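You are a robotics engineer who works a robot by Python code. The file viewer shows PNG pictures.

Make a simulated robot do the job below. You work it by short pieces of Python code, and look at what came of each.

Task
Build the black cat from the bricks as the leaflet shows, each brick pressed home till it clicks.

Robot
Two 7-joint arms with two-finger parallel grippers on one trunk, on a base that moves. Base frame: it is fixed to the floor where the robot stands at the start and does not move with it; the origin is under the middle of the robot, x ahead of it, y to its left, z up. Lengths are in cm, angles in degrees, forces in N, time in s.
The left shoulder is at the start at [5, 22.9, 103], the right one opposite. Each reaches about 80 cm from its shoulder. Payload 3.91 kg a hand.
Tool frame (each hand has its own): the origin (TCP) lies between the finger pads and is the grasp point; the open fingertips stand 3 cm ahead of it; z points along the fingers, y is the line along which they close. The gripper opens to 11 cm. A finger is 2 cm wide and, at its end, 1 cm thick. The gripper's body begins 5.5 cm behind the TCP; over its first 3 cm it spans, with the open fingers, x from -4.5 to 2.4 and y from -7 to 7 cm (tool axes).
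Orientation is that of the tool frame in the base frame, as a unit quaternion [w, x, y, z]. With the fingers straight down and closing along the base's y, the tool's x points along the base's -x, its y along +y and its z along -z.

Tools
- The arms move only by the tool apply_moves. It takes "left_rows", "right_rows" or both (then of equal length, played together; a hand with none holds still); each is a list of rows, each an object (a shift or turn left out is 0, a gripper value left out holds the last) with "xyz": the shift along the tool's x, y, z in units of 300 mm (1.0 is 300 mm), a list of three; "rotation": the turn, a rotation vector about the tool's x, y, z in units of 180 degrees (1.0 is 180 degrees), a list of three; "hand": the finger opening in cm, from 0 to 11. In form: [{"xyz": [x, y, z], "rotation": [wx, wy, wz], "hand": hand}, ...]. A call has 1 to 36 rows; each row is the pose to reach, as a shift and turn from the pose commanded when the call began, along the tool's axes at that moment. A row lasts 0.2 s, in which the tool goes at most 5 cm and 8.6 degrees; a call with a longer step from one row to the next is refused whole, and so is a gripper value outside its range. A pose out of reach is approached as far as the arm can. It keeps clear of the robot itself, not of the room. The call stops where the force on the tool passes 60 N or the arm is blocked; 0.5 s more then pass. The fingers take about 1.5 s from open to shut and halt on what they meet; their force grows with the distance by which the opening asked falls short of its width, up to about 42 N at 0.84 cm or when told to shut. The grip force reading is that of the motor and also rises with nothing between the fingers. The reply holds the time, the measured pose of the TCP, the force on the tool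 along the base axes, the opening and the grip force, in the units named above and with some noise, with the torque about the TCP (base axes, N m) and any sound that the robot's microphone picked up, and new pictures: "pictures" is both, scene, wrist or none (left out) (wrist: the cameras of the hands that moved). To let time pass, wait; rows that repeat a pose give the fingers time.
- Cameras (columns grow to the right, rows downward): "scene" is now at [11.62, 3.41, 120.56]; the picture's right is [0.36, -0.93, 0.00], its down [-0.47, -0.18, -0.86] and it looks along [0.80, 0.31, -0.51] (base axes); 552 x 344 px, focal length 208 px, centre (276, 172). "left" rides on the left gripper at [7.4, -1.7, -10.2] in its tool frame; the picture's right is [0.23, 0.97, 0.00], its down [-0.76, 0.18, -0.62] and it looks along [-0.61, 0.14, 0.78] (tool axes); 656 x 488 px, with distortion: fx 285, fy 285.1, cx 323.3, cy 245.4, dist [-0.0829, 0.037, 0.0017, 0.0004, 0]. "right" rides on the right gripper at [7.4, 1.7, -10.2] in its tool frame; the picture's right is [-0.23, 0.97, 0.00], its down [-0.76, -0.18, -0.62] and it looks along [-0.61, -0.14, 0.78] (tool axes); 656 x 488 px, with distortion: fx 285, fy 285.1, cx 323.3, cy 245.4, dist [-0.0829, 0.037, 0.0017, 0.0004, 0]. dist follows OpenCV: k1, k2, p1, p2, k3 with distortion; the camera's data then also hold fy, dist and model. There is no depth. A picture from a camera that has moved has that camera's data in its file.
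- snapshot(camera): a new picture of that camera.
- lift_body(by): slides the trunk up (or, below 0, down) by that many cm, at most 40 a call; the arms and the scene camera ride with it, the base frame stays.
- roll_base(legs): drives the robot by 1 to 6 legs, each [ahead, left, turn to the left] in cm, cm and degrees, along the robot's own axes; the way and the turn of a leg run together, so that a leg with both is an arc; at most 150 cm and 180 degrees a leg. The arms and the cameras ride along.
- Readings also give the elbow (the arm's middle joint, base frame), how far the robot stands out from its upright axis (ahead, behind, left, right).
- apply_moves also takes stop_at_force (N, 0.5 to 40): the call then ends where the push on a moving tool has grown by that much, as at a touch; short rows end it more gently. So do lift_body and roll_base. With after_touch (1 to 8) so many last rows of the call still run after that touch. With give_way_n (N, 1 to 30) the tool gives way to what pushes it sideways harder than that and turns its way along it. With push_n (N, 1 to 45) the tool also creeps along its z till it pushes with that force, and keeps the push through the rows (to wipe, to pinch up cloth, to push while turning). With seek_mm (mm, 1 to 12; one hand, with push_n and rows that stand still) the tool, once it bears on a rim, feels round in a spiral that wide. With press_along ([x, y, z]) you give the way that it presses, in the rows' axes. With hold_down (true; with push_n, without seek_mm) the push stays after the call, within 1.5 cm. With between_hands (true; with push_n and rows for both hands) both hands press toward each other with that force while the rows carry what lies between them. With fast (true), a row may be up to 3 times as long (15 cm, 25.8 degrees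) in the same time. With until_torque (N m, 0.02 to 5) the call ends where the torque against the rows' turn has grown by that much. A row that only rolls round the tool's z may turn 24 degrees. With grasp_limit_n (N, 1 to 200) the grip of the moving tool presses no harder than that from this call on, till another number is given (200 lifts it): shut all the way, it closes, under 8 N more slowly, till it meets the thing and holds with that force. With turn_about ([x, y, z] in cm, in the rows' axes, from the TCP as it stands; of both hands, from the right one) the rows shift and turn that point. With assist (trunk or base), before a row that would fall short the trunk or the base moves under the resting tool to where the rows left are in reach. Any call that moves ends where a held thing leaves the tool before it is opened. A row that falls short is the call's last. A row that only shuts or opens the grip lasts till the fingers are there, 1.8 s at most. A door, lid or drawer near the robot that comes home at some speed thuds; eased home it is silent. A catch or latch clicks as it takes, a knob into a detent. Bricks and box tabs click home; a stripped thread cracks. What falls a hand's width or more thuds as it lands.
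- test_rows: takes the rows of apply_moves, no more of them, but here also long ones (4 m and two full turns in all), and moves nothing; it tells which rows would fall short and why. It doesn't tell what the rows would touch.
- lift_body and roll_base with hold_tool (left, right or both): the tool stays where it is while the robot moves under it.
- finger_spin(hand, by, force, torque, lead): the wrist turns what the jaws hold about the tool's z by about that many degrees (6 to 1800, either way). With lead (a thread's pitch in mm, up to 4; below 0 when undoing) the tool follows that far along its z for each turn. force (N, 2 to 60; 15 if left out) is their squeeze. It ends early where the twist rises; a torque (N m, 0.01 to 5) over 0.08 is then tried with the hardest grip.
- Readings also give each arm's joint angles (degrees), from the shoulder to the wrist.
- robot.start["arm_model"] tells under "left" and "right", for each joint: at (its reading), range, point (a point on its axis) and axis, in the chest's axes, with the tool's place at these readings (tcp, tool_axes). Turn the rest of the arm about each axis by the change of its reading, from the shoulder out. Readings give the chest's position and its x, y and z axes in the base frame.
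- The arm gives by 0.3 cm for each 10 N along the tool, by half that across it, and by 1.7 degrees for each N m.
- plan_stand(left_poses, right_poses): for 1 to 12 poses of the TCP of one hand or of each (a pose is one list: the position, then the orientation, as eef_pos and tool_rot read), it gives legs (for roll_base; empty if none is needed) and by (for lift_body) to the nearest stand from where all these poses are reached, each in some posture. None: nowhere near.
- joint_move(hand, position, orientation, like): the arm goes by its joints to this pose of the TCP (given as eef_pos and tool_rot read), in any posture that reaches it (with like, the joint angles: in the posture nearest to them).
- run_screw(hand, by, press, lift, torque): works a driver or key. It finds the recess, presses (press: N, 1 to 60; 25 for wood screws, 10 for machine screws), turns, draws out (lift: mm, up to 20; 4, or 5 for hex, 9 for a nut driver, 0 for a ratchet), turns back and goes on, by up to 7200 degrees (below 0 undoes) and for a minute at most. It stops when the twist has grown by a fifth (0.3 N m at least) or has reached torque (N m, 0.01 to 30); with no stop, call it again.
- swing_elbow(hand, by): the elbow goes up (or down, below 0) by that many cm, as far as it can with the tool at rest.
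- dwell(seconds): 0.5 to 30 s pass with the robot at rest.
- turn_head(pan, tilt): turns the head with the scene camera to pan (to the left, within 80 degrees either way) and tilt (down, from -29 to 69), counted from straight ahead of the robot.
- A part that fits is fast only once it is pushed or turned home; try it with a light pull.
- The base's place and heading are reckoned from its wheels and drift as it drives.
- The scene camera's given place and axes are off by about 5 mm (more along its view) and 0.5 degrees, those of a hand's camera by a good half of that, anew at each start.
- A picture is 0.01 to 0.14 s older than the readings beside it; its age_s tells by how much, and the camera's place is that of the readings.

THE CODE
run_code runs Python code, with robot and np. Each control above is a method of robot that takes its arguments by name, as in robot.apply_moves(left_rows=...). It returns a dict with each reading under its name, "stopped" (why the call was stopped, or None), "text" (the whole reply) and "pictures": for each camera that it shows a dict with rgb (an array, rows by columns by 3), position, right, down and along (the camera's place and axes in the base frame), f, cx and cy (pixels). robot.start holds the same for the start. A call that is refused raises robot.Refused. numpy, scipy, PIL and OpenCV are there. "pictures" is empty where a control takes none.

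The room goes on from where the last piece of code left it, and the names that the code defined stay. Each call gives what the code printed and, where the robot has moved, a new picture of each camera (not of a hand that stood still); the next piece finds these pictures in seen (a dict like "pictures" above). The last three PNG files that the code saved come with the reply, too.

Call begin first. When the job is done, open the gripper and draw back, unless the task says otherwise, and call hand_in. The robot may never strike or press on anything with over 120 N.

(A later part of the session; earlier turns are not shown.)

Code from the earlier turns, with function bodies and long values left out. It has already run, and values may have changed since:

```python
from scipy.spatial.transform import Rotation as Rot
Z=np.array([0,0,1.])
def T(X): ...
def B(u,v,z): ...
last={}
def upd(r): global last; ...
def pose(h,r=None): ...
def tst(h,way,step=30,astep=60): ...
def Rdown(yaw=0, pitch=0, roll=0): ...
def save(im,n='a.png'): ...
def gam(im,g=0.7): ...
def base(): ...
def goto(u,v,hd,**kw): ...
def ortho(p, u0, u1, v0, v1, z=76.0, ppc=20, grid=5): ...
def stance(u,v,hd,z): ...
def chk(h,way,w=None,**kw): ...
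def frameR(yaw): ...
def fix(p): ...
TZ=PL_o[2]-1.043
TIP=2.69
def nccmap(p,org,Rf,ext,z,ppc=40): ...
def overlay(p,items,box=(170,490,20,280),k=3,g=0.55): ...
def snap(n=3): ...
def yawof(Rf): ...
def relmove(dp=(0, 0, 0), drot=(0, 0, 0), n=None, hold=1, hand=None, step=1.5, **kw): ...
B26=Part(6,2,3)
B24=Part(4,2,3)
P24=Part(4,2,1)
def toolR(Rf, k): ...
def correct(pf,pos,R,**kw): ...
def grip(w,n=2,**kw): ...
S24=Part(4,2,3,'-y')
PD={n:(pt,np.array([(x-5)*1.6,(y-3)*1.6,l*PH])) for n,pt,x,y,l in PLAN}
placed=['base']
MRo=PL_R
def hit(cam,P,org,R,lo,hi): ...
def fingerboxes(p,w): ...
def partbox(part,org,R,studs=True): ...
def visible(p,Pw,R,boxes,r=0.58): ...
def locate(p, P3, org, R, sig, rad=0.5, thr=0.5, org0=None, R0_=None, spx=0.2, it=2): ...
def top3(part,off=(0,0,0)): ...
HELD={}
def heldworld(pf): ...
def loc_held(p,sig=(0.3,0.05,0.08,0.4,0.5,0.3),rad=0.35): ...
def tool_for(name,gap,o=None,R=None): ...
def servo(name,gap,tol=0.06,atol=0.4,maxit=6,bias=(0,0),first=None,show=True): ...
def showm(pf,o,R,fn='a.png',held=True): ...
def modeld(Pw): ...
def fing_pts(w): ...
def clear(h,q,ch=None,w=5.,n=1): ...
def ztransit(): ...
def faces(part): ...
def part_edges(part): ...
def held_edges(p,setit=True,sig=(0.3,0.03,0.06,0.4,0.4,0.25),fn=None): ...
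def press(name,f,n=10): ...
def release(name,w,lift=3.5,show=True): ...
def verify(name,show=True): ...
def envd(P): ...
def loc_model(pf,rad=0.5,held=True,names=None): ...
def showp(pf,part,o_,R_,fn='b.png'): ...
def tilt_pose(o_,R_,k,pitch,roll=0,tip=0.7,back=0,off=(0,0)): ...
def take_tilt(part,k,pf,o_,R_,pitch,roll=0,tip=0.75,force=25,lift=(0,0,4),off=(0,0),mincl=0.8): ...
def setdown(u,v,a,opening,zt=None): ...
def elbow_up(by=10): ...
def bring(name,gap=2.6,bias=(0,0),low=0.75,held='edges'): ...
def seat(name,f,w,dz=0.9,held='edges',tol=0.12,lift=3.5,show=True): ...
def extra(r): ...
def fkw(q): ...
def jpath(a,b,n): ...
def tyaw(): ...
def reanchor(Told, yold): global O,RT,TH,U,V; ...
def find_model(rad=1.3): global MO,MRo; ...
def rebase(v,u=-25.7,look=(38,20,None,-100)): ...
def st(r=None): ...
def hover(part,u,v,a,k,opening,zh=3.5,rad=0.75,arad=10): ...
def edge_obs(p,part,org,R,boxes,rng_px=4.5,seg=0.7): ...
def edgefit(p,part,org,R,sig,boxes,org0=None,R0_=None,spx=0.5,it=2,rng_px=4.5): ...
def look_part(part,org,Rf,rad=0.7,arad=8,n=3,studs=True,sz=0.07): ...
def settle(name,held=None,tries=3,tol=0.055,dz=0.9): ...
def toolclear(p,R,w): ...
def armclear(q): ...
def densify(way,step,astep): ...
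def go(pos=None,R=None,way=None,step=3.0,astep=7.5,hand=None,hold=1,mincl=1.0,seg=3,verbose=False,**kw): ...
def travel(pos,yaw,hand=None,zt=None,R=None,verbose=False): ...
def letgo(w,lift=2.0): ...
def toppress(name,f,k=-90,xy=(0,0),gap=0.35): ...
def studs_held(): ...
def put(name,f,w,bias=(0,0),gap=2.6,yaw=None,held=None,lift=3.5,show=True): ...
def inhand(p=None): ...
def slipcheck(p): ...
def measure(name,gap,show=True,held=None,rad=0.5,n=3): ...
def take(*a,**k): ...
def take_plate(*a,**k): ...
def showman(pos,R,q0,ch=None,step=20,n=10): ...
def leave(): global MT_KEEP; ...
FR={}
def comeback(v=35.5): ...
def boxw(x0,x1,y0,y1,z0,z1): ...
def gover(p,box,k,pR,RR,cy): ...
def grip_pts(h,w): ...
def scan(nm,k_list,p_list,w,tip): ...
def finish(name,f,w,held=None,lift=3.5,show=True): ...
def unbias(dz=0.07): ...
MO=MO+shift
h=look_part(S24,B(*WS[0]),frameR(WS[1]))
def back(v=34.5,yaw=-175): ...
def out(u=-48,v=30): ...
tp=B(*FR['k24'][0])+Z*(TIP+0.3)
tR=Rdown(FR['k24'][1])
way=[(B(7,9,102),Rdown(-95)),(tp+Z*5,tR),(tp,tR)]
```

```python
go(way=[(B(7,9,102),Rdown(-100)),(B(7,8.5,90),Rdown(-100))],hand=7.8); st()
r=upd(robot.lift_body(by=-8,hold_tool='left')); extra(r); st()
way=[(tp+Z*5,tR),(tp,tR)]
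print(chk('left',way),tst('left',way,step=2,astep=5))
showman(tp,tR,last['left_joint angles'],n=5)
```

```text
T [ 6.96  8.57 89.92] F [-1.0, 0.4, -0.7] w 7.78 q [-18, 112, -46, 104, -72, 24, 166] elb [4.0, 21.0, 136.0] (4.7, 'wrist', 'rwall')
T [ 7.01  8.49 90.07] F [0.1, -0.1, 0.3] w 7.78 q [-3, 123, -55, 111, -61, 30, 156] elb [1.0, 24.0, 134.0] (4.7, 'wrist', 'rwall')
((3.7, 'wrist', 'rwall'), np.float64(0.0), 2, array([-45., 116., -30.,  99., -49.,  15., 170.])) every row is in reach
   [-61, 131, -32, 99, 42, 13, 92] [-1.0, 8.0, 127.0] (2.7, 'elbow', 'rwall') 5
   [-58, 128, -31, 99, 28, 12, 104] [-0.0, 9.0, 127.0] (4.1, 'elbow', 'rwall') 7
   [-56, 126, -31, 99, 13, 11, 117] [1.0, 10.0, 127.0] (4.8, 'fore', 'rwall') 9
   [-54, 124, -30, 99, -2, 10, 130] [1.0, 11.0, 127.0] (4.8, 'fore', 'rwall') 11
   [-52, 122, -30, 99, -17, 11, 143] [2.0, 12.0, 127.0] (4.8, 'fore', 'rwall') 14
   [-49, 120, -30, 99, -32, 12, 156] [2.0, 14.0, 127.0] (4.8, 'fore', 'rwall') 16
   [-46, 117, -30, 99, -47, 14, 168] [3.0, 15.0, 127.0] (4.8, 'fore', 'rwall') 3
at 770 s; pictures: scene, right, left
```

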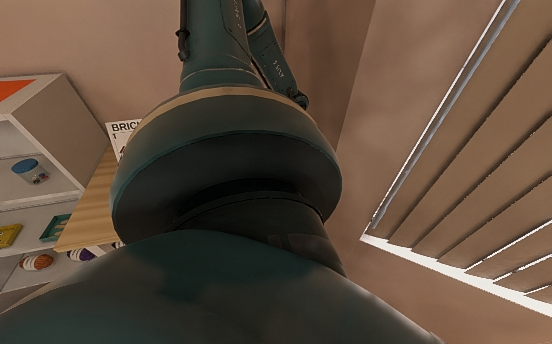

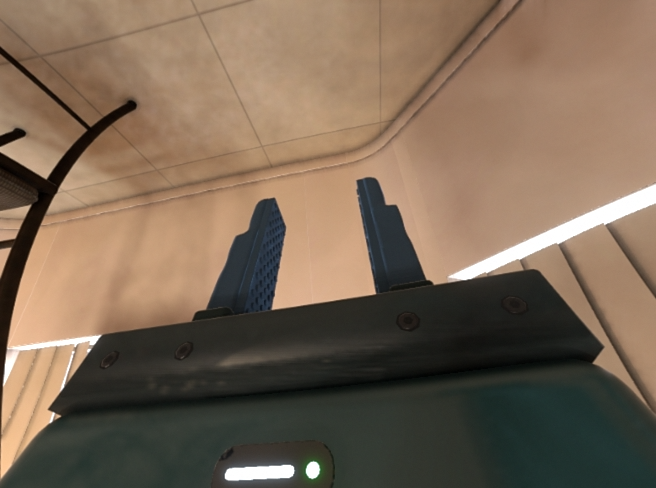

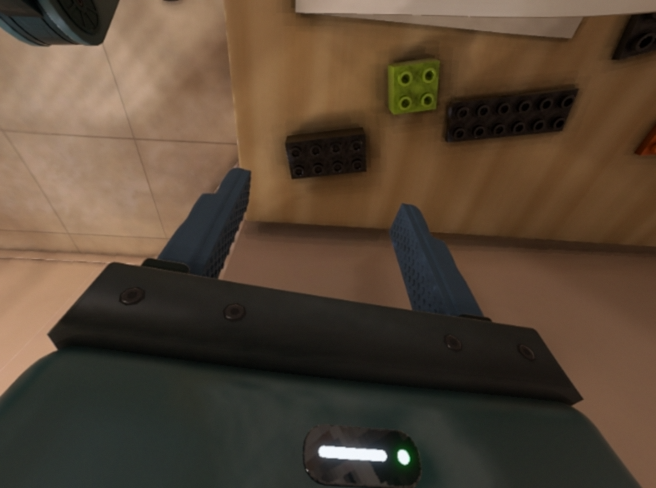

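```python
go(tp+Z*4.2,tR,step=2,seg=2); st()
h=look_part(B24,B(*FR['k24'][0]),frameR(FR['k24'][1]))
take(B24,0,*h,tip=0.3,studs=True,lift=4.5); unbias()
def flip_held():
    Rz=Rot.from_euler('z',180,degrees=True); HELD['R']=HELD['R']*Rz; HELD['R0']=HELD['R0']*Rz; HELD['k']-=180; HELD.pop('ref',None); slipcheck(snap())
flip_held()
```

```text
T [ 7.69  7.68 83.46] F [-0.5, -1.0, -0.1] w 7.78 q [-31, 120, -40, 103, -46, 18, 167] elb [2.0, 17.0, 130.0] (3.8, 'wrist', 'rwall')
part [ 7.3   7.43 76.3 ] -79.9 ncc 0.64 | edges [ 7.34  7.41 76.21] -80.1 39 0.45
((3.6, 'wrist', 'rwall'), np.float64(0.0), 2, array([-46., 117., -30.,  99., -48.,  14., 170.]))
corr [-0.311 -0.238 -3.499] [ 0.236 -0.232  0.012]
part [ 7.26  7.36 76.3 ] -79.9 ncc 0.64 | edges [ 7.29  7.32 76.22] -80.2 30 0.08
corr [ 0.192  0.017 -0.779] [ 0.176  0.252 -0.165]
T [ 7.33  7.23 79.38] F [0.1, 0.4, -0.5] w 7.78 q [-49, 120, -30, 99, -34, 13, 158] elb [2.0, 14.0, 127.0] (3.3, 'wrist', 'rwall')
part [ 7.38  7.22 76.3 ] -80.2 ncc 0.65 | edges [ 7.39  7.2  76.25] -80.2 30 0.09
in tool [-0.041 -0.041  2.984] [-0.036 -0.38   0.1  ]
held(edges) [-0.04   0.02   2.996] [-0.014  0.03   0.01 ] n 22 e 0.05
T [ 7.45  7.28 83.89] F [-0.5, -0.6, -0.9] w 6.27 q [-38, 125, -39, 104, -28, 16, 152] elb [1.0, 14.0, 131.0] (3.3, 'wrist', 'rwall')
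held(edges) [-0.047  0.029  3.   ] [ 0.027 -0.063  0.024] n 22 e 0.05
at 778 s; pictures: scene, left, b.png
```

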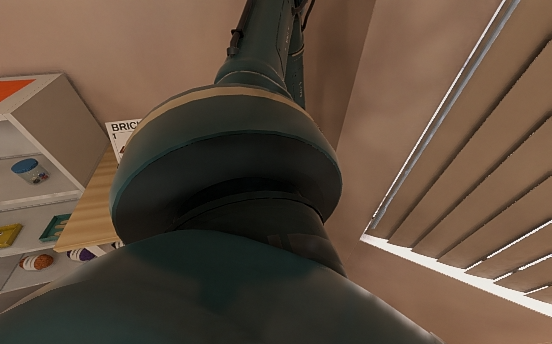

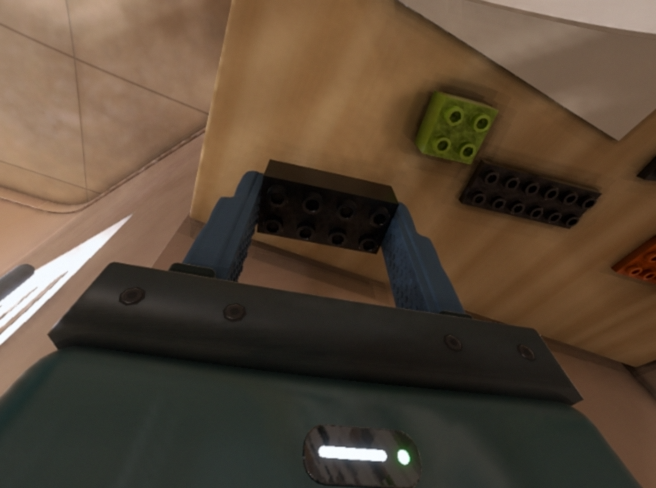

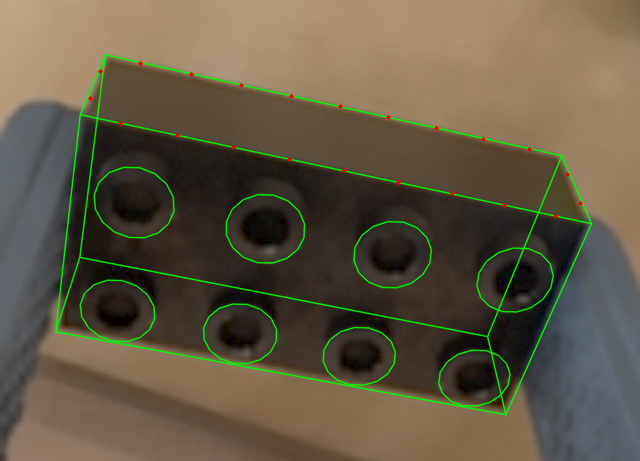

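```python
assert 6.1<last['left_gripper_width']<6.5
def up_front():
    go(way=[(B(7,9,88),Rdown(-100)),(B(7,10,94),Rdown(-115))]); st()
    dz=126.5-last['chest position'][2]
    if dz>1: r=upd(robot.lift_body(by=dz)); extra(r)
    go(way=[(B(7,11,105),Rdown(-130)),(B(12,13,111),Rdown(-150))]); st(); slipcheck(snap())
up_front(); back()
put('k24c',34,7.6,bias=(0,0.09),gap=2.9)
```

```text
T [ 6.76  9.87 93.98] F [-0.1, -0.4, 0.0] w 6.27 q [-8, 134, -57, 115, -37, 26, 122] elb [-2.0, 22.0, 139.0] (6.2, 'grip', 'rwall')
T [ 11.89  13.11 110.81] F [-0.4, 0.3, -0.1] w 6.27 q [16, 140, -65, 107, -43, 50, 82] elb [-4.0, 31.0, 148.0] (8.0, 'grip', 'rwall')
(4.8, 'fing', 'leaf')
base (array([-25.631,  34.536]), np.float64(-89.10385602492372)) None
T [ 34.74  17.78 110.98] F [0.6, 0.6, 0.3] w 6.27 q [16, 140, -65, 107, -43, 50, 82] elb [19.0, 35.0, 148.0] (12.2, 'fing', 'leaf')
T [37.04 19.09 92.43] F [-0.7, -0.9, 0.0] w 6.27 q [12, 113, -75, 97, -56, 31, 62] elb [27.0, 32.0, 136.0] (9.0, 'grip', 'bwall')
coarse shift [-0.032 -0.177  0.   ] -3.4763606926446755e-07 0.7 0.54 16
model [38.943 17.188 77.074] yaw 5.24 n 30/30 e 0.28
base (array([-25.584,  34.692]), np.float64(-89.09678123300334))
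T [40.46 19.18 86.65] F [0.9, -0.3, -0.2] w 6.27 q [13, 102, -78, 82, -55, 31, 57] elb [28.0, 31.0, 130.0] (5.8, 'grip', 'bwall')
model [39.035 17.429 76.976] yaw 5.39 n 11/11 e 0.27
  >> k24c offset [-0.046  0.073  2.962] rot [ 0.49  0.01 -0.03]
model [39.073 17.428 77.019] yaw 5.42 n 10/10 e 0.24
  >> k24c offset [0.065 0.16  0.665] rot [ 0.49  0.23 -0.01]
STOPPED stopped in row 6 (left hand): the force on the tool changed by as much as was asked; the commanded pose now lies on the row's line, as far along as the tool got
model [39.039 17.434 77.029] yaw 5.33 n 10/10 e 0.17
  >> k24c offset [0.022 0.085 0.441] rot [0.45 0.12 0.06]
STOPPED stopped in row 5 (left hand): the force on the tool changed by as much as was asked; the commanded pose now lies on the row's line, as far along as the tool got
model [38.925 17.298 76.989] yaw 5.37 n 11/11 e 0.31
  >> k24c offset [ 0.012 -0.048  0.364] rot [0.36 0.11 0.  ]
T [40.33 19.09 84.15] F [-0.4, 0.0, 2.8] w 6.27 q [12, 98, -78, 79, -55, 30, 57] elb [29.0, 30.0, 128.0] (5.8, 'grip', 'bwall')
grip 40.2
T [40.29 19.04 83.64] F [-5.6, 0.6, 33.7] w 6.28 q [12, 96, -78, 77, -54, 31, 55] elb [29.0, 30.0, 128.0] (5.4, 'grip', 'model')
  * ['heard: click']
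model [39.049 17.311 77.012] yaw 5.37 n 10/10 e 0.26
  >> k24c offset [ 0.011 -0.05   0.009] rot [0.14 0.13 0.03]
unload [-0.46, 0.37, 4.28] [1.3, -0.4, -0.9] None
T [40.41 19.15 87.4 ] F [-0.1, 0.0, 0.6] w 7.64 q [12, 103, -77, 83, -54, 32, 57] elb [28.0, 31.0, 131.0] (5.6, 'grip', 'bwall')
model [39.154 17.429 76.894] yaw 5.42 n 11/11 e 0.24
  verify k24c [-0.001 -0.017  0.103] [ 0.288  0.137 -0.09 ] 38 0.25
at 808 s; pictures: scene, right, left, c.png, a.png
```

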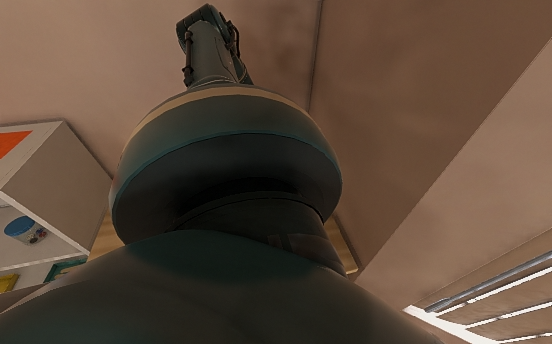

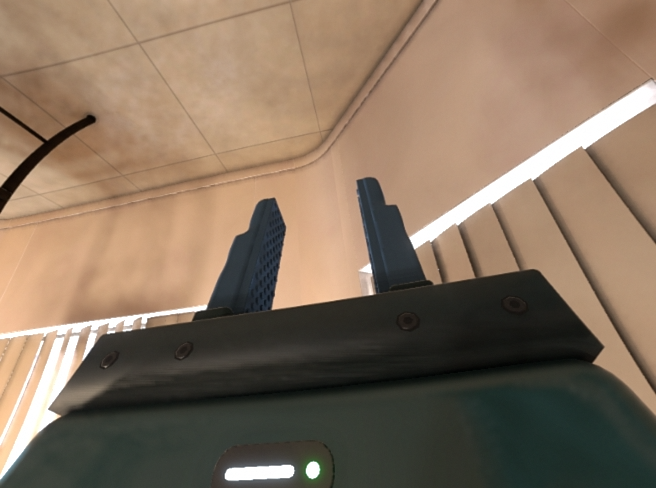

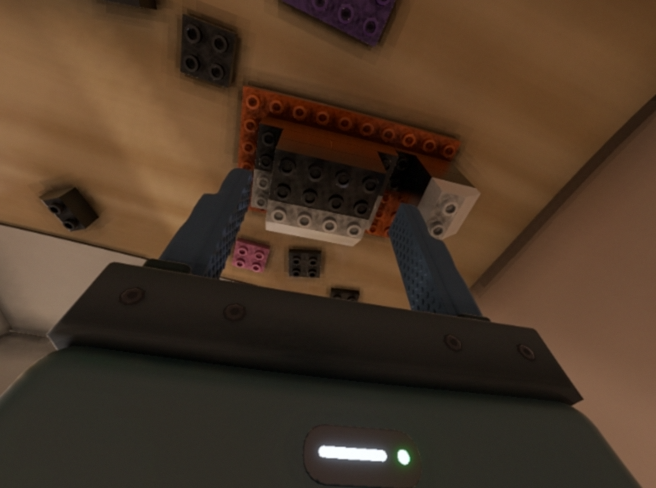

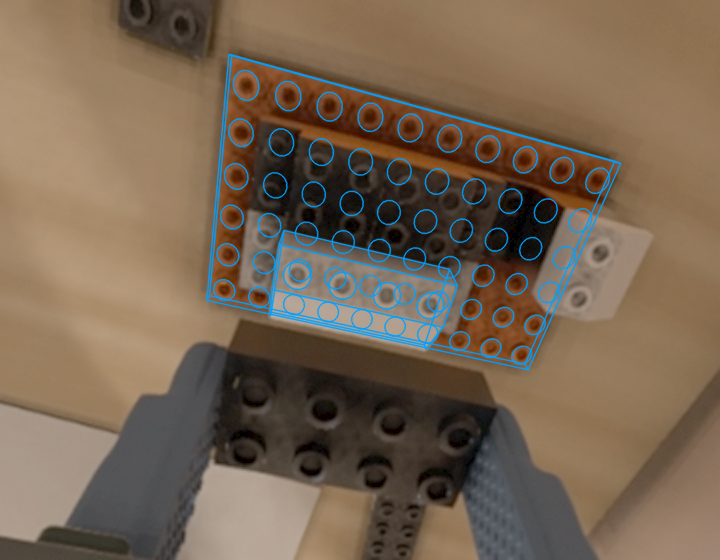

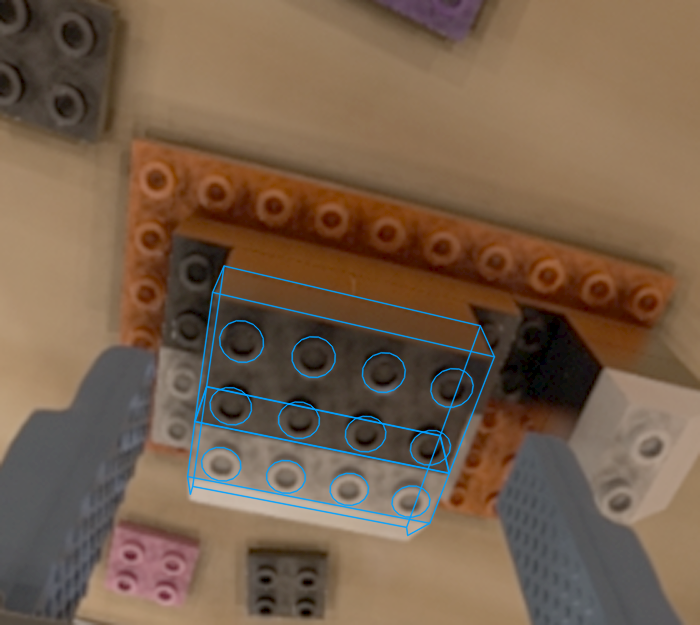

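```python
print(placed); print(MO, HELD)
st()
```

```text
['base', 'k26a', 'w1', 'w2', 'p23', 'k22a', 'k22b', 'wsl', 'k24a', 'k24b', 'ws4', 'k24c']
[99.434 23.158 76.939] {}
T [40.41 19.15 87.4 ] F [-0.1, 0.0, 0.6] w 7.64 q [12, 103, -77, 83, -54, 32, 57] elb [28.0, 31.0, 131.0] (5.6, 'grip', 'bwall')
at 808 s; pictures: none, as the robot has not moved
```

```python
print(PD.keys())
from PIL import Image
p=snap(1); Image.fromarray(p['rgb'].astype(np.uint8)).save('a.png')
r=robot.snapshot(camera='scene'); Image.fromarray(r['pictures']['scene']['rgb']).resize((1104,688)).save('b.png')
```

```text
dict_keys(['k26a', 'w1', 'w2', 'p23', 'k22a', 'k22b', 'wsl', 'k24a', 'k24b', 'ws4', 'k24c', 'pur', 'k26b', 'pink', 'p22a', 'p22b', 'g1', 'g2', 'p26', 'ear1', 'ear2', 'base'])
at 808 s; pictures: a.png, b.png
```

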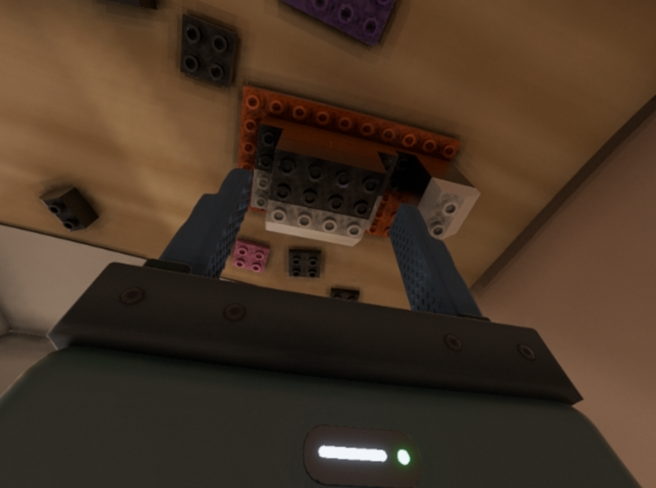

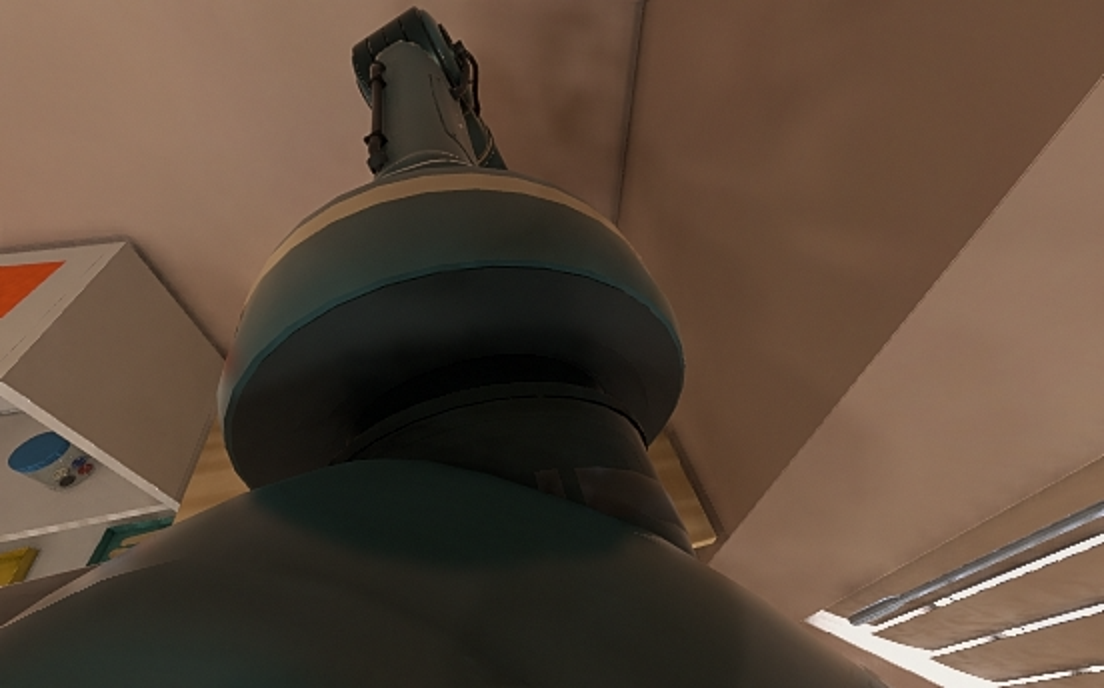

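```python
print({k:(v[1]) for k,v in PD.items()})
for u in (48.5,49.7):
  for z in (TZ+TIP, TZ+TIP+3):
    print(u,z,toolclear(B(u,21.4,z),Rdown(-362),7.8))
```

```text
{'k26a': array([-1.6,  1.6,  0. ]), 'w1': array([-4.8, -1.6,  0. ]), 'w2': array([ 1.6, -1.6,  0. ]), 'p23': array([5.6, 1.6, 0. ]), 'k22a': array([6.4 , 1.6 , 0.64]), 'k22b': array([6.4 , 1.6 , 2.56]), 'wsl': array([6.4 , 1.6 , 4.48]), 'k24a': array([-3.2 ,  0.  ,  1.92]), 'k24b': array([0.  , 0.  , 1.92]), 'ws4': array([-1.6 , -1.6 ,  3.84]), 'k24c': array([-1.6 ,  1.6 ,  3.84]), 'pur': array([-1.6 ,  0.  ,  5.76]), 'k26b': array([-1.6,  0. ,  6.4]), 'pink': array([-1.6 ,  0.  ,  8.32]), 'p22a': array([-1.6 ,  0.  ,  8.96]), 'p22b': array([-1.6,  0. ,  9.6]), 'g1': array([-4.8 ,  0.  ,  8.32]), 'g2': array([1.6 , 0.  , 8.32]), 'p26': array([-1.6 ,  0.  , 10.24]), 'ear1': array([-4.8 ,  0.  , 10.88]), 'ear2': array([ 1.6 ,  0.  , 10.88]), 'base': array([ 0.  ,  0.  , -0.64])}
48.5 78.98945144906426 (2.3, 'wrist', 'bwall')
48.5 81.98945144906426 (2.3, 'wrist', 'bwall')
49.7 78.98945144906426 (1.1, 'wrist', 'bwall')
49.7 81.98945144906426 (1.1, 'wrist', 'bwall')
at 808 s; pictures: none, as the robot has not moved
```

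```python
travel(B(41,23,91),-362,hand=8.0); st()
if armclear(last['left_joint angles'])[0]<6: elbow_up(5)
print(chk('left',[(B(49.5,21.4,ztransit()),Rdown(-362)),(B(49.5,21.4,TZ+TIP),Rdown(-362))]))
pf=fix(snap()); save(ortho(pf,40,57,12,42,z=TZ+0.64,ppc=24),'a.png'); save(gam(pf['rgb'],0.7),'b.png')
```

```text
T [41.13 23.03 90.98] F [-0.7, -0.7, -0.8] w 7.98 q [46, 111, -102, 87, -63, 40, -131] elb [27.0, 37.0, 132.0] (9.7, 'wrist', 'bwall')
((1.3, 'wrist', 'bwall'), np.float64(0.01), 2, array([  35.,   75., -121.,   33.,   -7.,   45., -170.]))
at 818 s; pictures: scene, left, a.png, b.png
```

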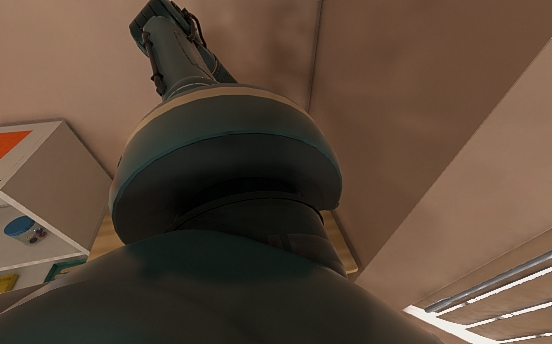

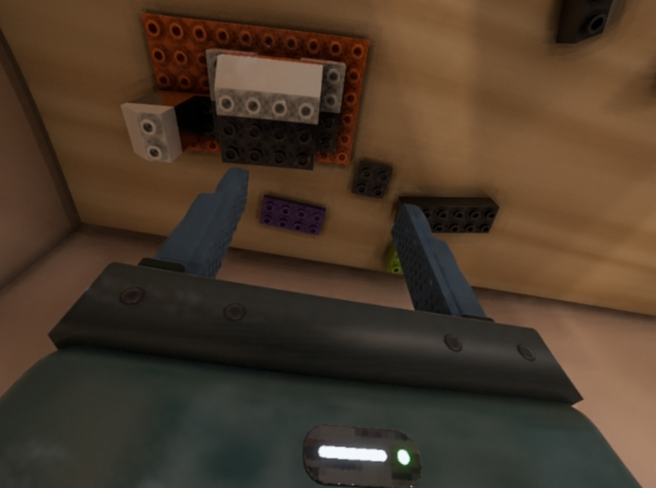

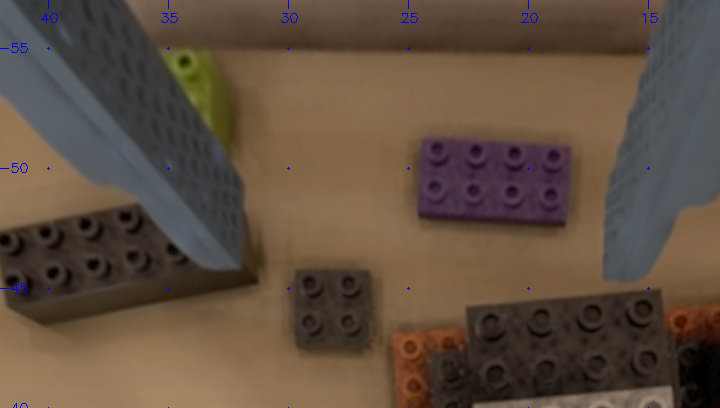

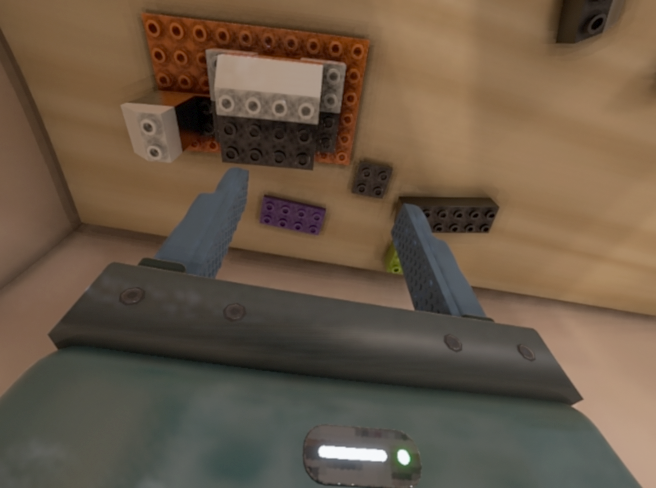

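```python
print(last['chest position'], base())
bu,bv=base()[0]
for dz in (0,-3,-6,-9):
    ch=stance(bu,bv,base()[1],last['chest position'][2]+dz)
    p0,R0_=pose('left')
    print(dz,chk('left',[(p0,R0_),(B(49.5,21.4,ztransit()),Rdown(-362)),(B(49.5,21.4,TZ+TIP),Rdown(-362))],ch=ch))
```

```text
[32.73, 25.98, 126.05] (array([-25.584,  34.692]), np.float64(-89.09678123300334))
0 ((1.3, 'wrist', 'bwall'), np.float64(0.01), 2, array([  34.,   75., -120.,   31.,   -7.,   46., -170.]))
-3 ((1.3, 'wrist', 'bwall'), np.float64(0.0), 7, array([  43.,   82., -120.,   42.,  -19.,   44., -165.]))
-6 ((1.3, 'wrist', 'bwall'), np.float64(0.01), 13, array([  48.,   89., -116.,   49.,  -32.,   45., -159.]))
-9 ((1.3, 'wrist', 'bwall'), np.float64(0.0), 19, array([  50.,   95., -110.,   54.,  -43.,   48., -153.]))
at 818 s; pictures: none, as the robot has not moved
```

```python
r=upd(robot.lift_body(by=-5,hold_tool='left')); extra(r); st()
print(armclear(last['left_joint angles']))
h=hover(P24,49.4,21.4,-2.5,-360,8.0,zh=4.5)
print(toolclear(h[1]+Z*TIP,toolR(h[2],-360),8.0))
```

```text
T [41.08 23.05 90.99] F [-0.6, 0.1, -0.7] w 7.98 q [46, 118, -95, 91, -65, 47, -130] elb [26.0, 40.0, 130.0] (9.7, 'wrist', 'bwall')
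(10.8, 'fore', 'bwall')
T [49.47 21.5  83.09] F [0.2, -0.9, -0.2] w 7.98 q [49, 95, -110, 55, -42, 47, -154] elb [28.0, 32.0, 121.0] (1.4, 'wrist', 'bwall')
part [49.67 21.47 76.3 ] -3.7 ncc 0.76 | edges [49.63 21.45 76.28] -3.8 31 0.19
(1.2, 'wrist', 'bwall')
at 822 s; pictures: scene, right, left, b.png
```

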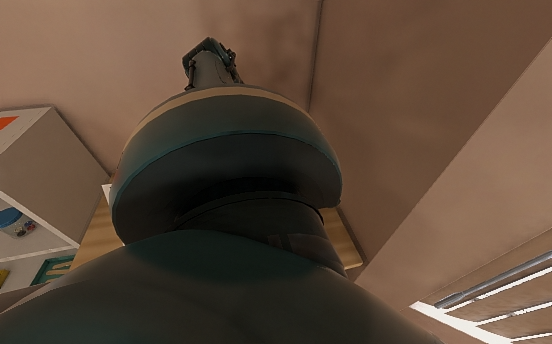

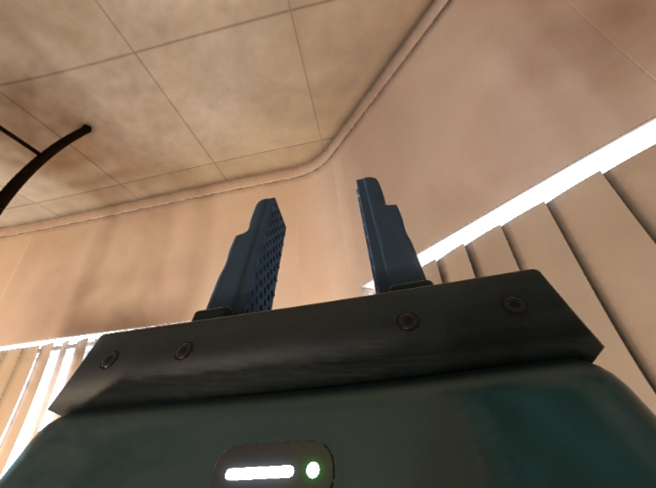

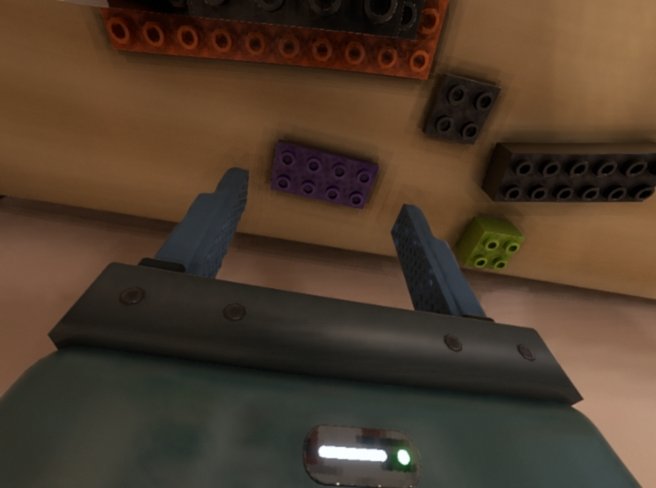

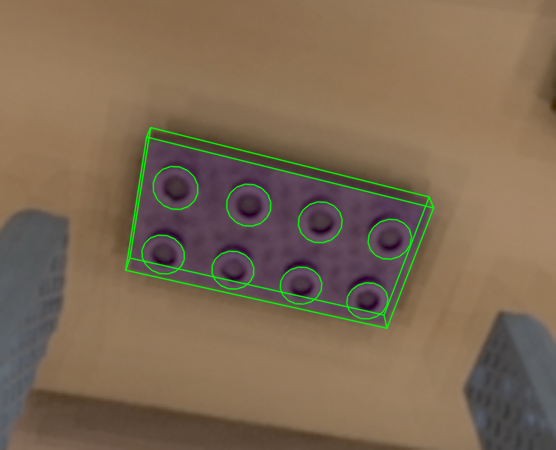

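```python
take_plate(P24,-360,*h,tip=0.1,off=(0,-0.08))
print(HELD['o'],last['left_gripper_width'],last['left_grasp_force'])
```

```text
((1.3, 'wrist', 'bwall'), np.float64(0.0), 9, array([  45.,   86., -116.,   46.,  -27.,   44., -163.]))
corr [ 0.18  -0.046 -2.994] [ 0.103 -0.055 -1.021]
part [49.62 21.37 76.3 ] -3.8 ncc 0.76 | edges [49.6  21.34 76.25] -3.8 37 0.21
corr [ 0.028  0.01  -0.484] [-0.287  0.061  0.035]
STOPPED stopped in row 9 (left hand): the force on the tool changed by as much as was asked; the commanded pose now lies on the row's line, as far along as the tool got
T [49.61 21.39 78.98] F [-0.6, 0.0, 1.9] w 7.98 q [43, 86, -114, 46, -27, 45, -163] elb [28.0, 28.0, 118.0] (1.1, 'wrist', 'bwall')
touch z -0.034089427080061796
T [49.68 21.51 79.16] F [-0.6, 0.2, 0.4] w 7.98 q [43, 87, -114, 46, -28, 45, -163] elb [29.0, 29.0, 118.0] (1.2, 'wrist', 'bwall')
part [49.74 21.45 76.3 ] -3.5 ncc 0.76 | edges [49.72 21.43 76.24] -3.7 37 0.13
rise 0.16783366830169655
in tool [-0.121  0.077  2.873] [-0.197 -0.107 -0.061]
held(edges) [-0.109  0.018  2.887] [-0.009  0.009  0.018] n 29 e 0.19
T [49.59 21.51 83.07] F [-0.1, -0.3, -0.3] w 6.31 q [48, 94, -109, 54, -41, 47, -156] elb [28.0, 31.0, 121.0] (1.2, 'wrist', 'bwall')
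held(edges) [-0.145  0.026  2.915] [0.01  0.163 0.002] n 29 e 0.17
[-0.145  0.026  2.915] 6.31 19.9
at 831 s; pictures: scene, left, b.png
```

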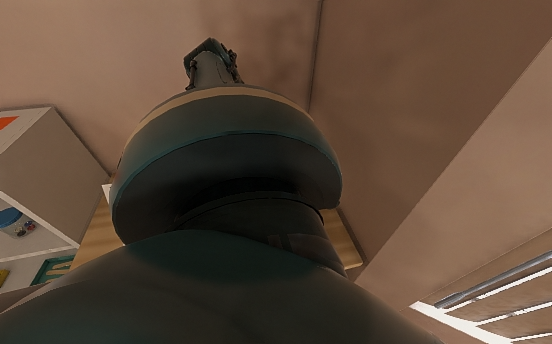

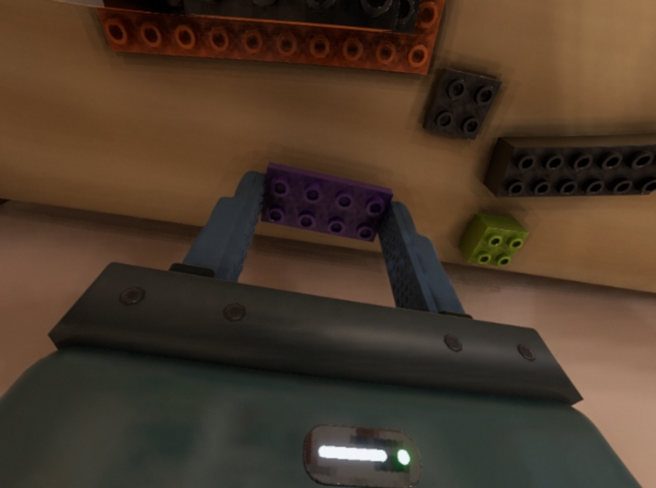

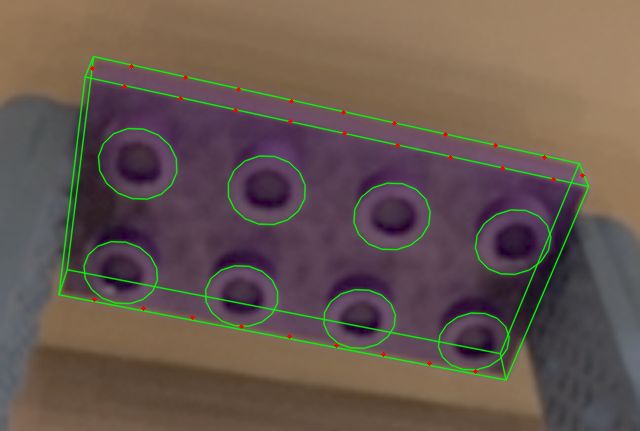

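```python
travel(B(42,22,91),-362); st()
r=upd(robot.lift_body(by=126.3-last['chest position'][2],hold_tool='left')); extra(r); st()
flip_held(); HELD['k']=-180
tp,tR=tool_for('pur',2.6); print(T(tp),yawof(MRo))
travel(tp,yawof(MRo)-180,R=tR); st()
m=measure('pur',2.6,show=True,rad=0.7)
```

```text
T [41.65 22.09 90.89] F [-0.5, -0.1, 1.5] w 6.31 q [44, 115, -93, 88, -64, 48, -131] elb [26.0, 38.0, 129.0] (8.9, 'wrist', 'bwall')
T [41.69 22.14 90.89] F [-0.7, -0.1, -0.4] w 6.31 q [45, 110, -100, 84, -62, 42, -132] elb [27.0, 37.0, 132.0] (8.8, 'wrist', 'bwall')
[39.148 19.057 88.214] 5.418920639539558
T [39.19 18.98 88.51] F [0.3, 0.0, 0.0] w 6.31 q [10, 105, -75, 87, -54, 31, 59] elb [28.0, 31.0, 133.0] (6.8, 'grip', 'bwall')
model [39.144 17.418 76.987] yaw 5.32 n 14/14 e 0.23
  >> pur offset [-0.123  0.273  2.827] rot [-0.17 -0.06 -0.  ]
at 844 s; pictures: scene, right, left, a.png
```

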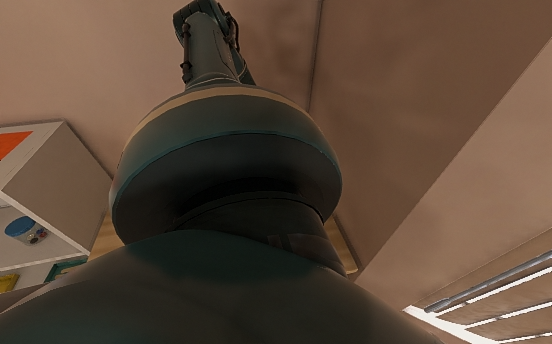

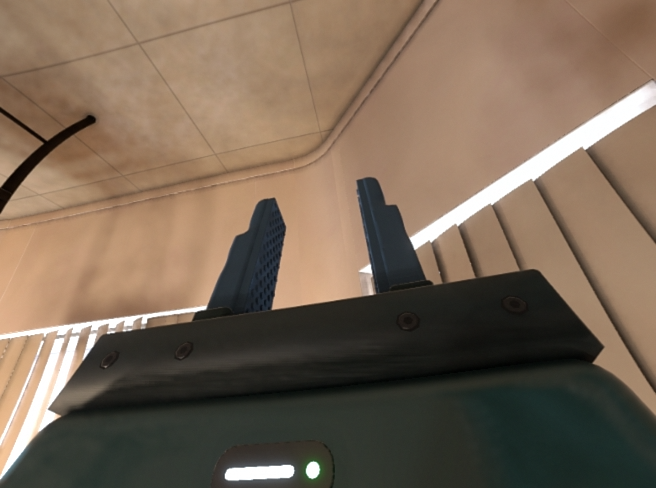

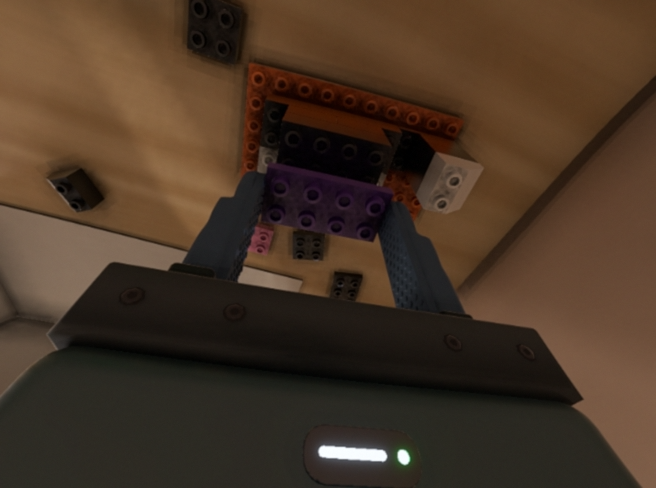

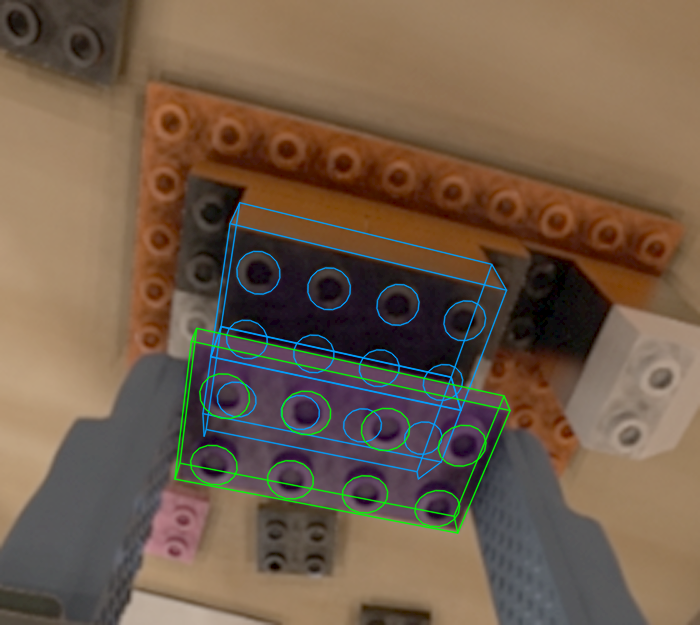

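```python
m=servo('pur',0.75,first=m,tol=0.08,maxit=3,show=False)
m=settle('pur'); d,dr=m[3],m[4]
showm(*m[:3])
if np.abs(d[:2]).max()>0.2 or d[2]>0.6 or np.abs(dr).max()>2: print('NOT ALIGNED')
else: print(finish('pur',34,7.6))
```

```text
model [39.232 17.425 77.03 ] yaw 5.32 n 14/14 e 0.23
  >> pur offset [-0.106  0.036  0.56 ] rot [ 0.02  0.   -0.02]
model [39.058 17.33  76.891] yaw 5.32 n 14/14 e 0.24
  >> pur offset [-0.019  0.     0.658] rot [ 0.04  0.01 -0.01]
STOPPED stopped in row 8 (left hand): the force on the tool changed by as much as was asked; the commanded pose now lies on the row's line, as far along as the tool got
model [39.051 17.351 76.918] yaw 5.32 n 14/14 e 0.26
  >> pur offset [0.117 0.053 0.288] rot [ 0.   -0.09  0.  ]
STOPPED stopped in row 4 (left hand): the force on the tool changed by as much as was asked; the commanded pose now lies on the row's line, as far along as the tool got
model [39.047 17.374 76.962] yaw 5.39 n 14/14 e 0.24
  >> pur offset [0.019 0.072 0.306] rot [-0.05 -0.06 -0.05]
STOPPED stopped in row 5 (left hand): the force on the tool changed by as much as was asked; the commanded pose now lies on the row's line, as far along as the tool got
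model [38.961 17.463 77.049] yaw 5.35 n 14/14 e 0.21
  >> pur offset [-0.007 -0.071  0.243] rot [-0.15 -0.01 -0.03]
T [38.94 19.09 85.85] F [-1.3, 1.2, 3.0] w 6.31 q [9, 101, -75, 84, -56, 29, 60] elb [29.0, 31.0, 130.0] (7.0, 'grip', 'bwall')
grip 40.6
T [38.87 18.94 85.46] F [-6.1, 1.7, 33.8] w 6.21 q [8, 100, -74, 83, -56, 29, 60] elb [29.0, 30.0, 130.0] (7.0, 'grip', 'bwall')
  * ['heard: click']
model [39.146 17.438 76.916] yaw 5.36 n 14/14 e 0.18
  >> pur offset [-0.005 -0.068 -0.13 ] rot [ 0.14 -0.1   0.04]
unload [-0.73, 0.04, 4.31] [-1.0, -0.1, 2.4] None
T [38.85 19.02 88.97] F [0.0, -0.4, -0.3] w 7.65 q [9, 106, -74, 88, -54, 31, 59] elb [28.0, 31.0, 133.0] (7.1, 'grip', 'bwall')
model [39.259 17.327 77.014] yaw 5.28 n 15/15 e 0.22
  verify pur [-0.001 -0.017 -0.069] [ 0.406  0.079 -0.028] 33 0.14
True
at 864 s; pictures: scene, left, a.png
```

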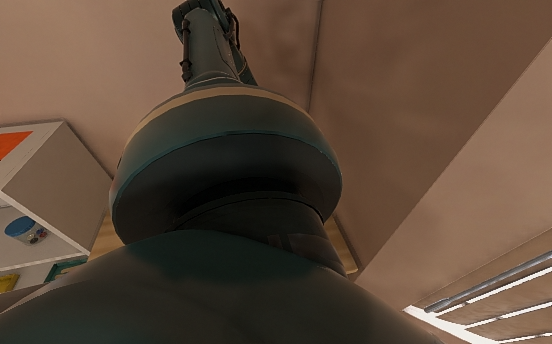

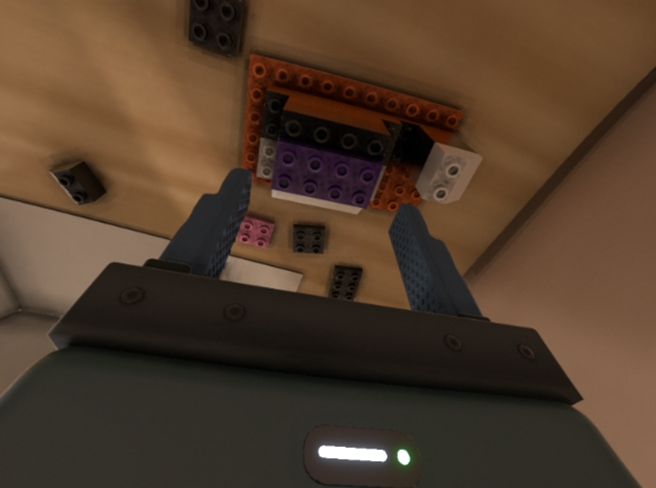

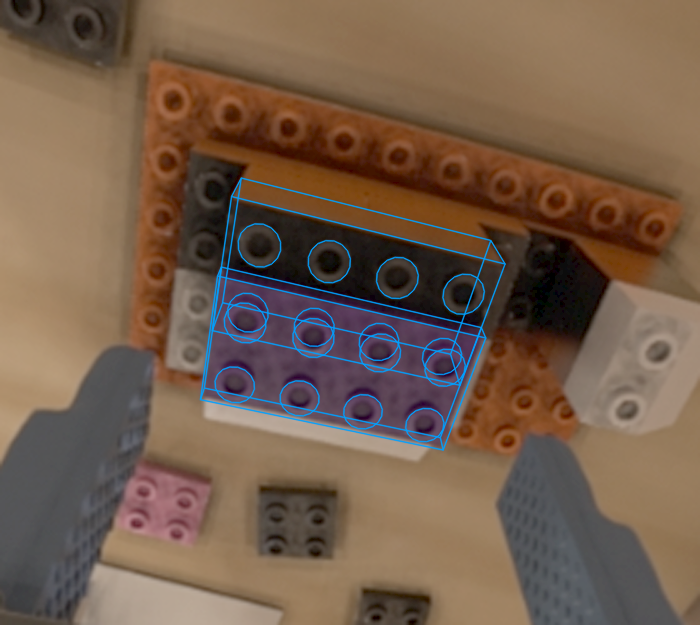

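```python
for y in (-80,-260):
    print(y,chk('left',[(B(42,28,91),Rdown((y-175)/2)),(B(46.2,36.3,91),Rdown(y)),(B(46.2,36.3,TZ+TIP+0.3),Rdown(y))],w=4.6))
for y in (-85,-265):
    print(y,chk('left',[(B(39,19,91),Rdown(y)),(B(39,19,86.5),Rdown(y))],w=4.6))
```

```text
-80 ((3.7, 'grip', 'bwall'), np.float64(0.03), 17, array([  22.,   84., -130.,   52.,   31.,   36.,   77.]))
-260 ((3.7, 'grip', 'bwall'), np.float64(0.02), 1, array([  34.,   82., -146.,   52.,   38.,   37., -106.]))
-85 ((7.2, 'grip', 'bwall'), np.float64(0.01), 32, array([-13., 104., -60.,  85., -41.,  25., 140.]))
-265 ((6.4, 'grip', 'bwall'), np.float64(0.01), 39, array([ 24., 102., -86.,  85., -61.,  32., -29.]))
at 864 s; pictures: none, as the robot has not moved
```

```python
travel(B(42,28,91),-127,hand=4.6); st()
h=hover(B26,46.2,36.3,10,-90,4.6,zh=3.5)
```

```text
T [42.2  27.99 91.02] F [0.8, 1.0, -0.1] w 4.58 q [13, 111, -92, 85, -25, 28, 74] elb [27.0, 33.0, 135.0] (7.6, 'grip', 'bwall')
T [46.27 36.23 83.42] F [-0.3, -0.3, -0.6] w 4.58 q [23, 94, -122, 60, 16, 34, 84] elb [28.0, 31.0, 126.0] (3.6, 'grip', 'bwall')
part [46.14 36.4  76.3 ] 11.0 ncc 0.68 | edges [46.14 36.4  76.25] 11.0 26 0.26
at 872 s; pictures: scene, left, b.png
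```

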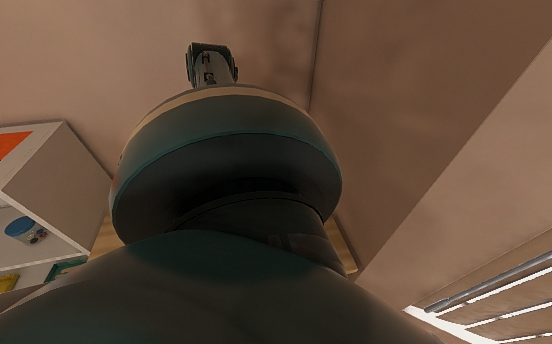

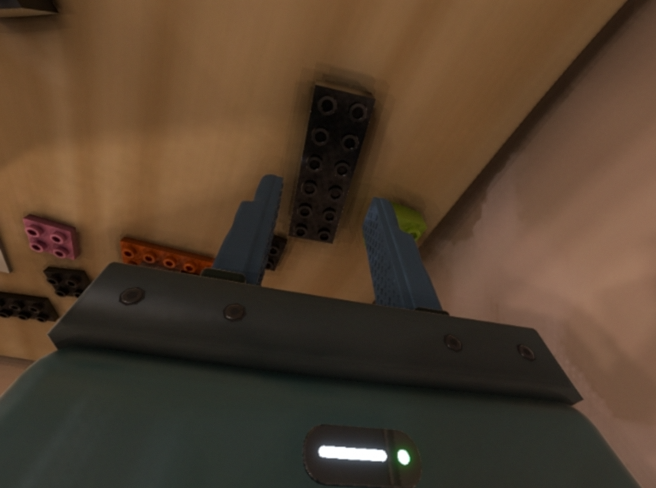

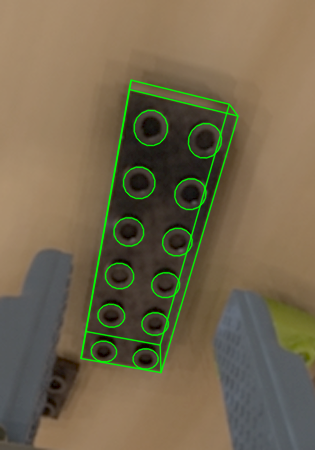

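```python
take(B26,-90,*h,tip=0.35,studs=True); unbias(); print(HELD['o'],last['left_gripper_width'])
tp,tR=tool_for('k26b',2.6); print(T(tp),yawof(MRo))
travel(tp,yawof(MRo)-90,R=tR); st()
m=measure('k26b',2.6,show=True,rad=0.7)
```

```text
((3.6, 'grip', 'bwall'), np.float64(0.0), 21, array([  19.,   84., -126.,   52.,   30.,   36.,   78.]))
corr [-0.064  0.171 -3.685] [ 0.045 -0.405  0.887]
part [46.15 36.46 76.3 ] 11.0 ncc 0.72 | edges [46.12 36.48 76.3 ] 10.9 22 0.16
corr [ 0.014 -0.126 -0.455] [0.03 0.03 0.25]
T [46.08 36.49 79.36] F [-0.2, 0.0, 0.0] w 4.58 q [18, 84, -125, 52, 30, 36, 78] elb [28.0, 30.0, 122.0] (3.7, 'grip', 'bwall')
part [46.04 36.39 76.3 ] 10.9 ncc 0.73 | edges [46.01 36.39 76.3 ] 11.0 21 0.15
in tool [-0.019 -0.066  3.023] [0.089 0.081 0.168]
held(edges) [-0.02   0.009  3.034] [-0.033  0.07   0.073] n 16 e 0.15
T [46.21 36.27 83.27] F [0.5, 0.1, 0.3] w 3.12 q [22, 93, -122, 61, 18, 34, 84] elb [29.0, 32.0, 126.0] (3.7, 'grip', 'bwall')
held(edges) [-0.025  0.012  3.032] [-0.022 -0.026  0.057] n 16 e 0.06
[0.016 0.002 2.962] 3.12
[39.11  18.907 88.902] 5.28022154081718
T [39.14 18.95 88.92] F [-0.1, -0.3, -0.4] w 3.12 q [-17, 110, -59, 88, -32, 24, 134] elb [27.0, 27.0, 134.0] (10.6, 'grip', 'model')
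model [39.261 17.307 76.952] yaw 5.22 n 7/7 e 0.20
  >> k26b offset [-0.027  0.06   2.637] rot [ 0.35 -0.02  0.16]
at 882 s; pictures: scene, left, b.png, a.png
```

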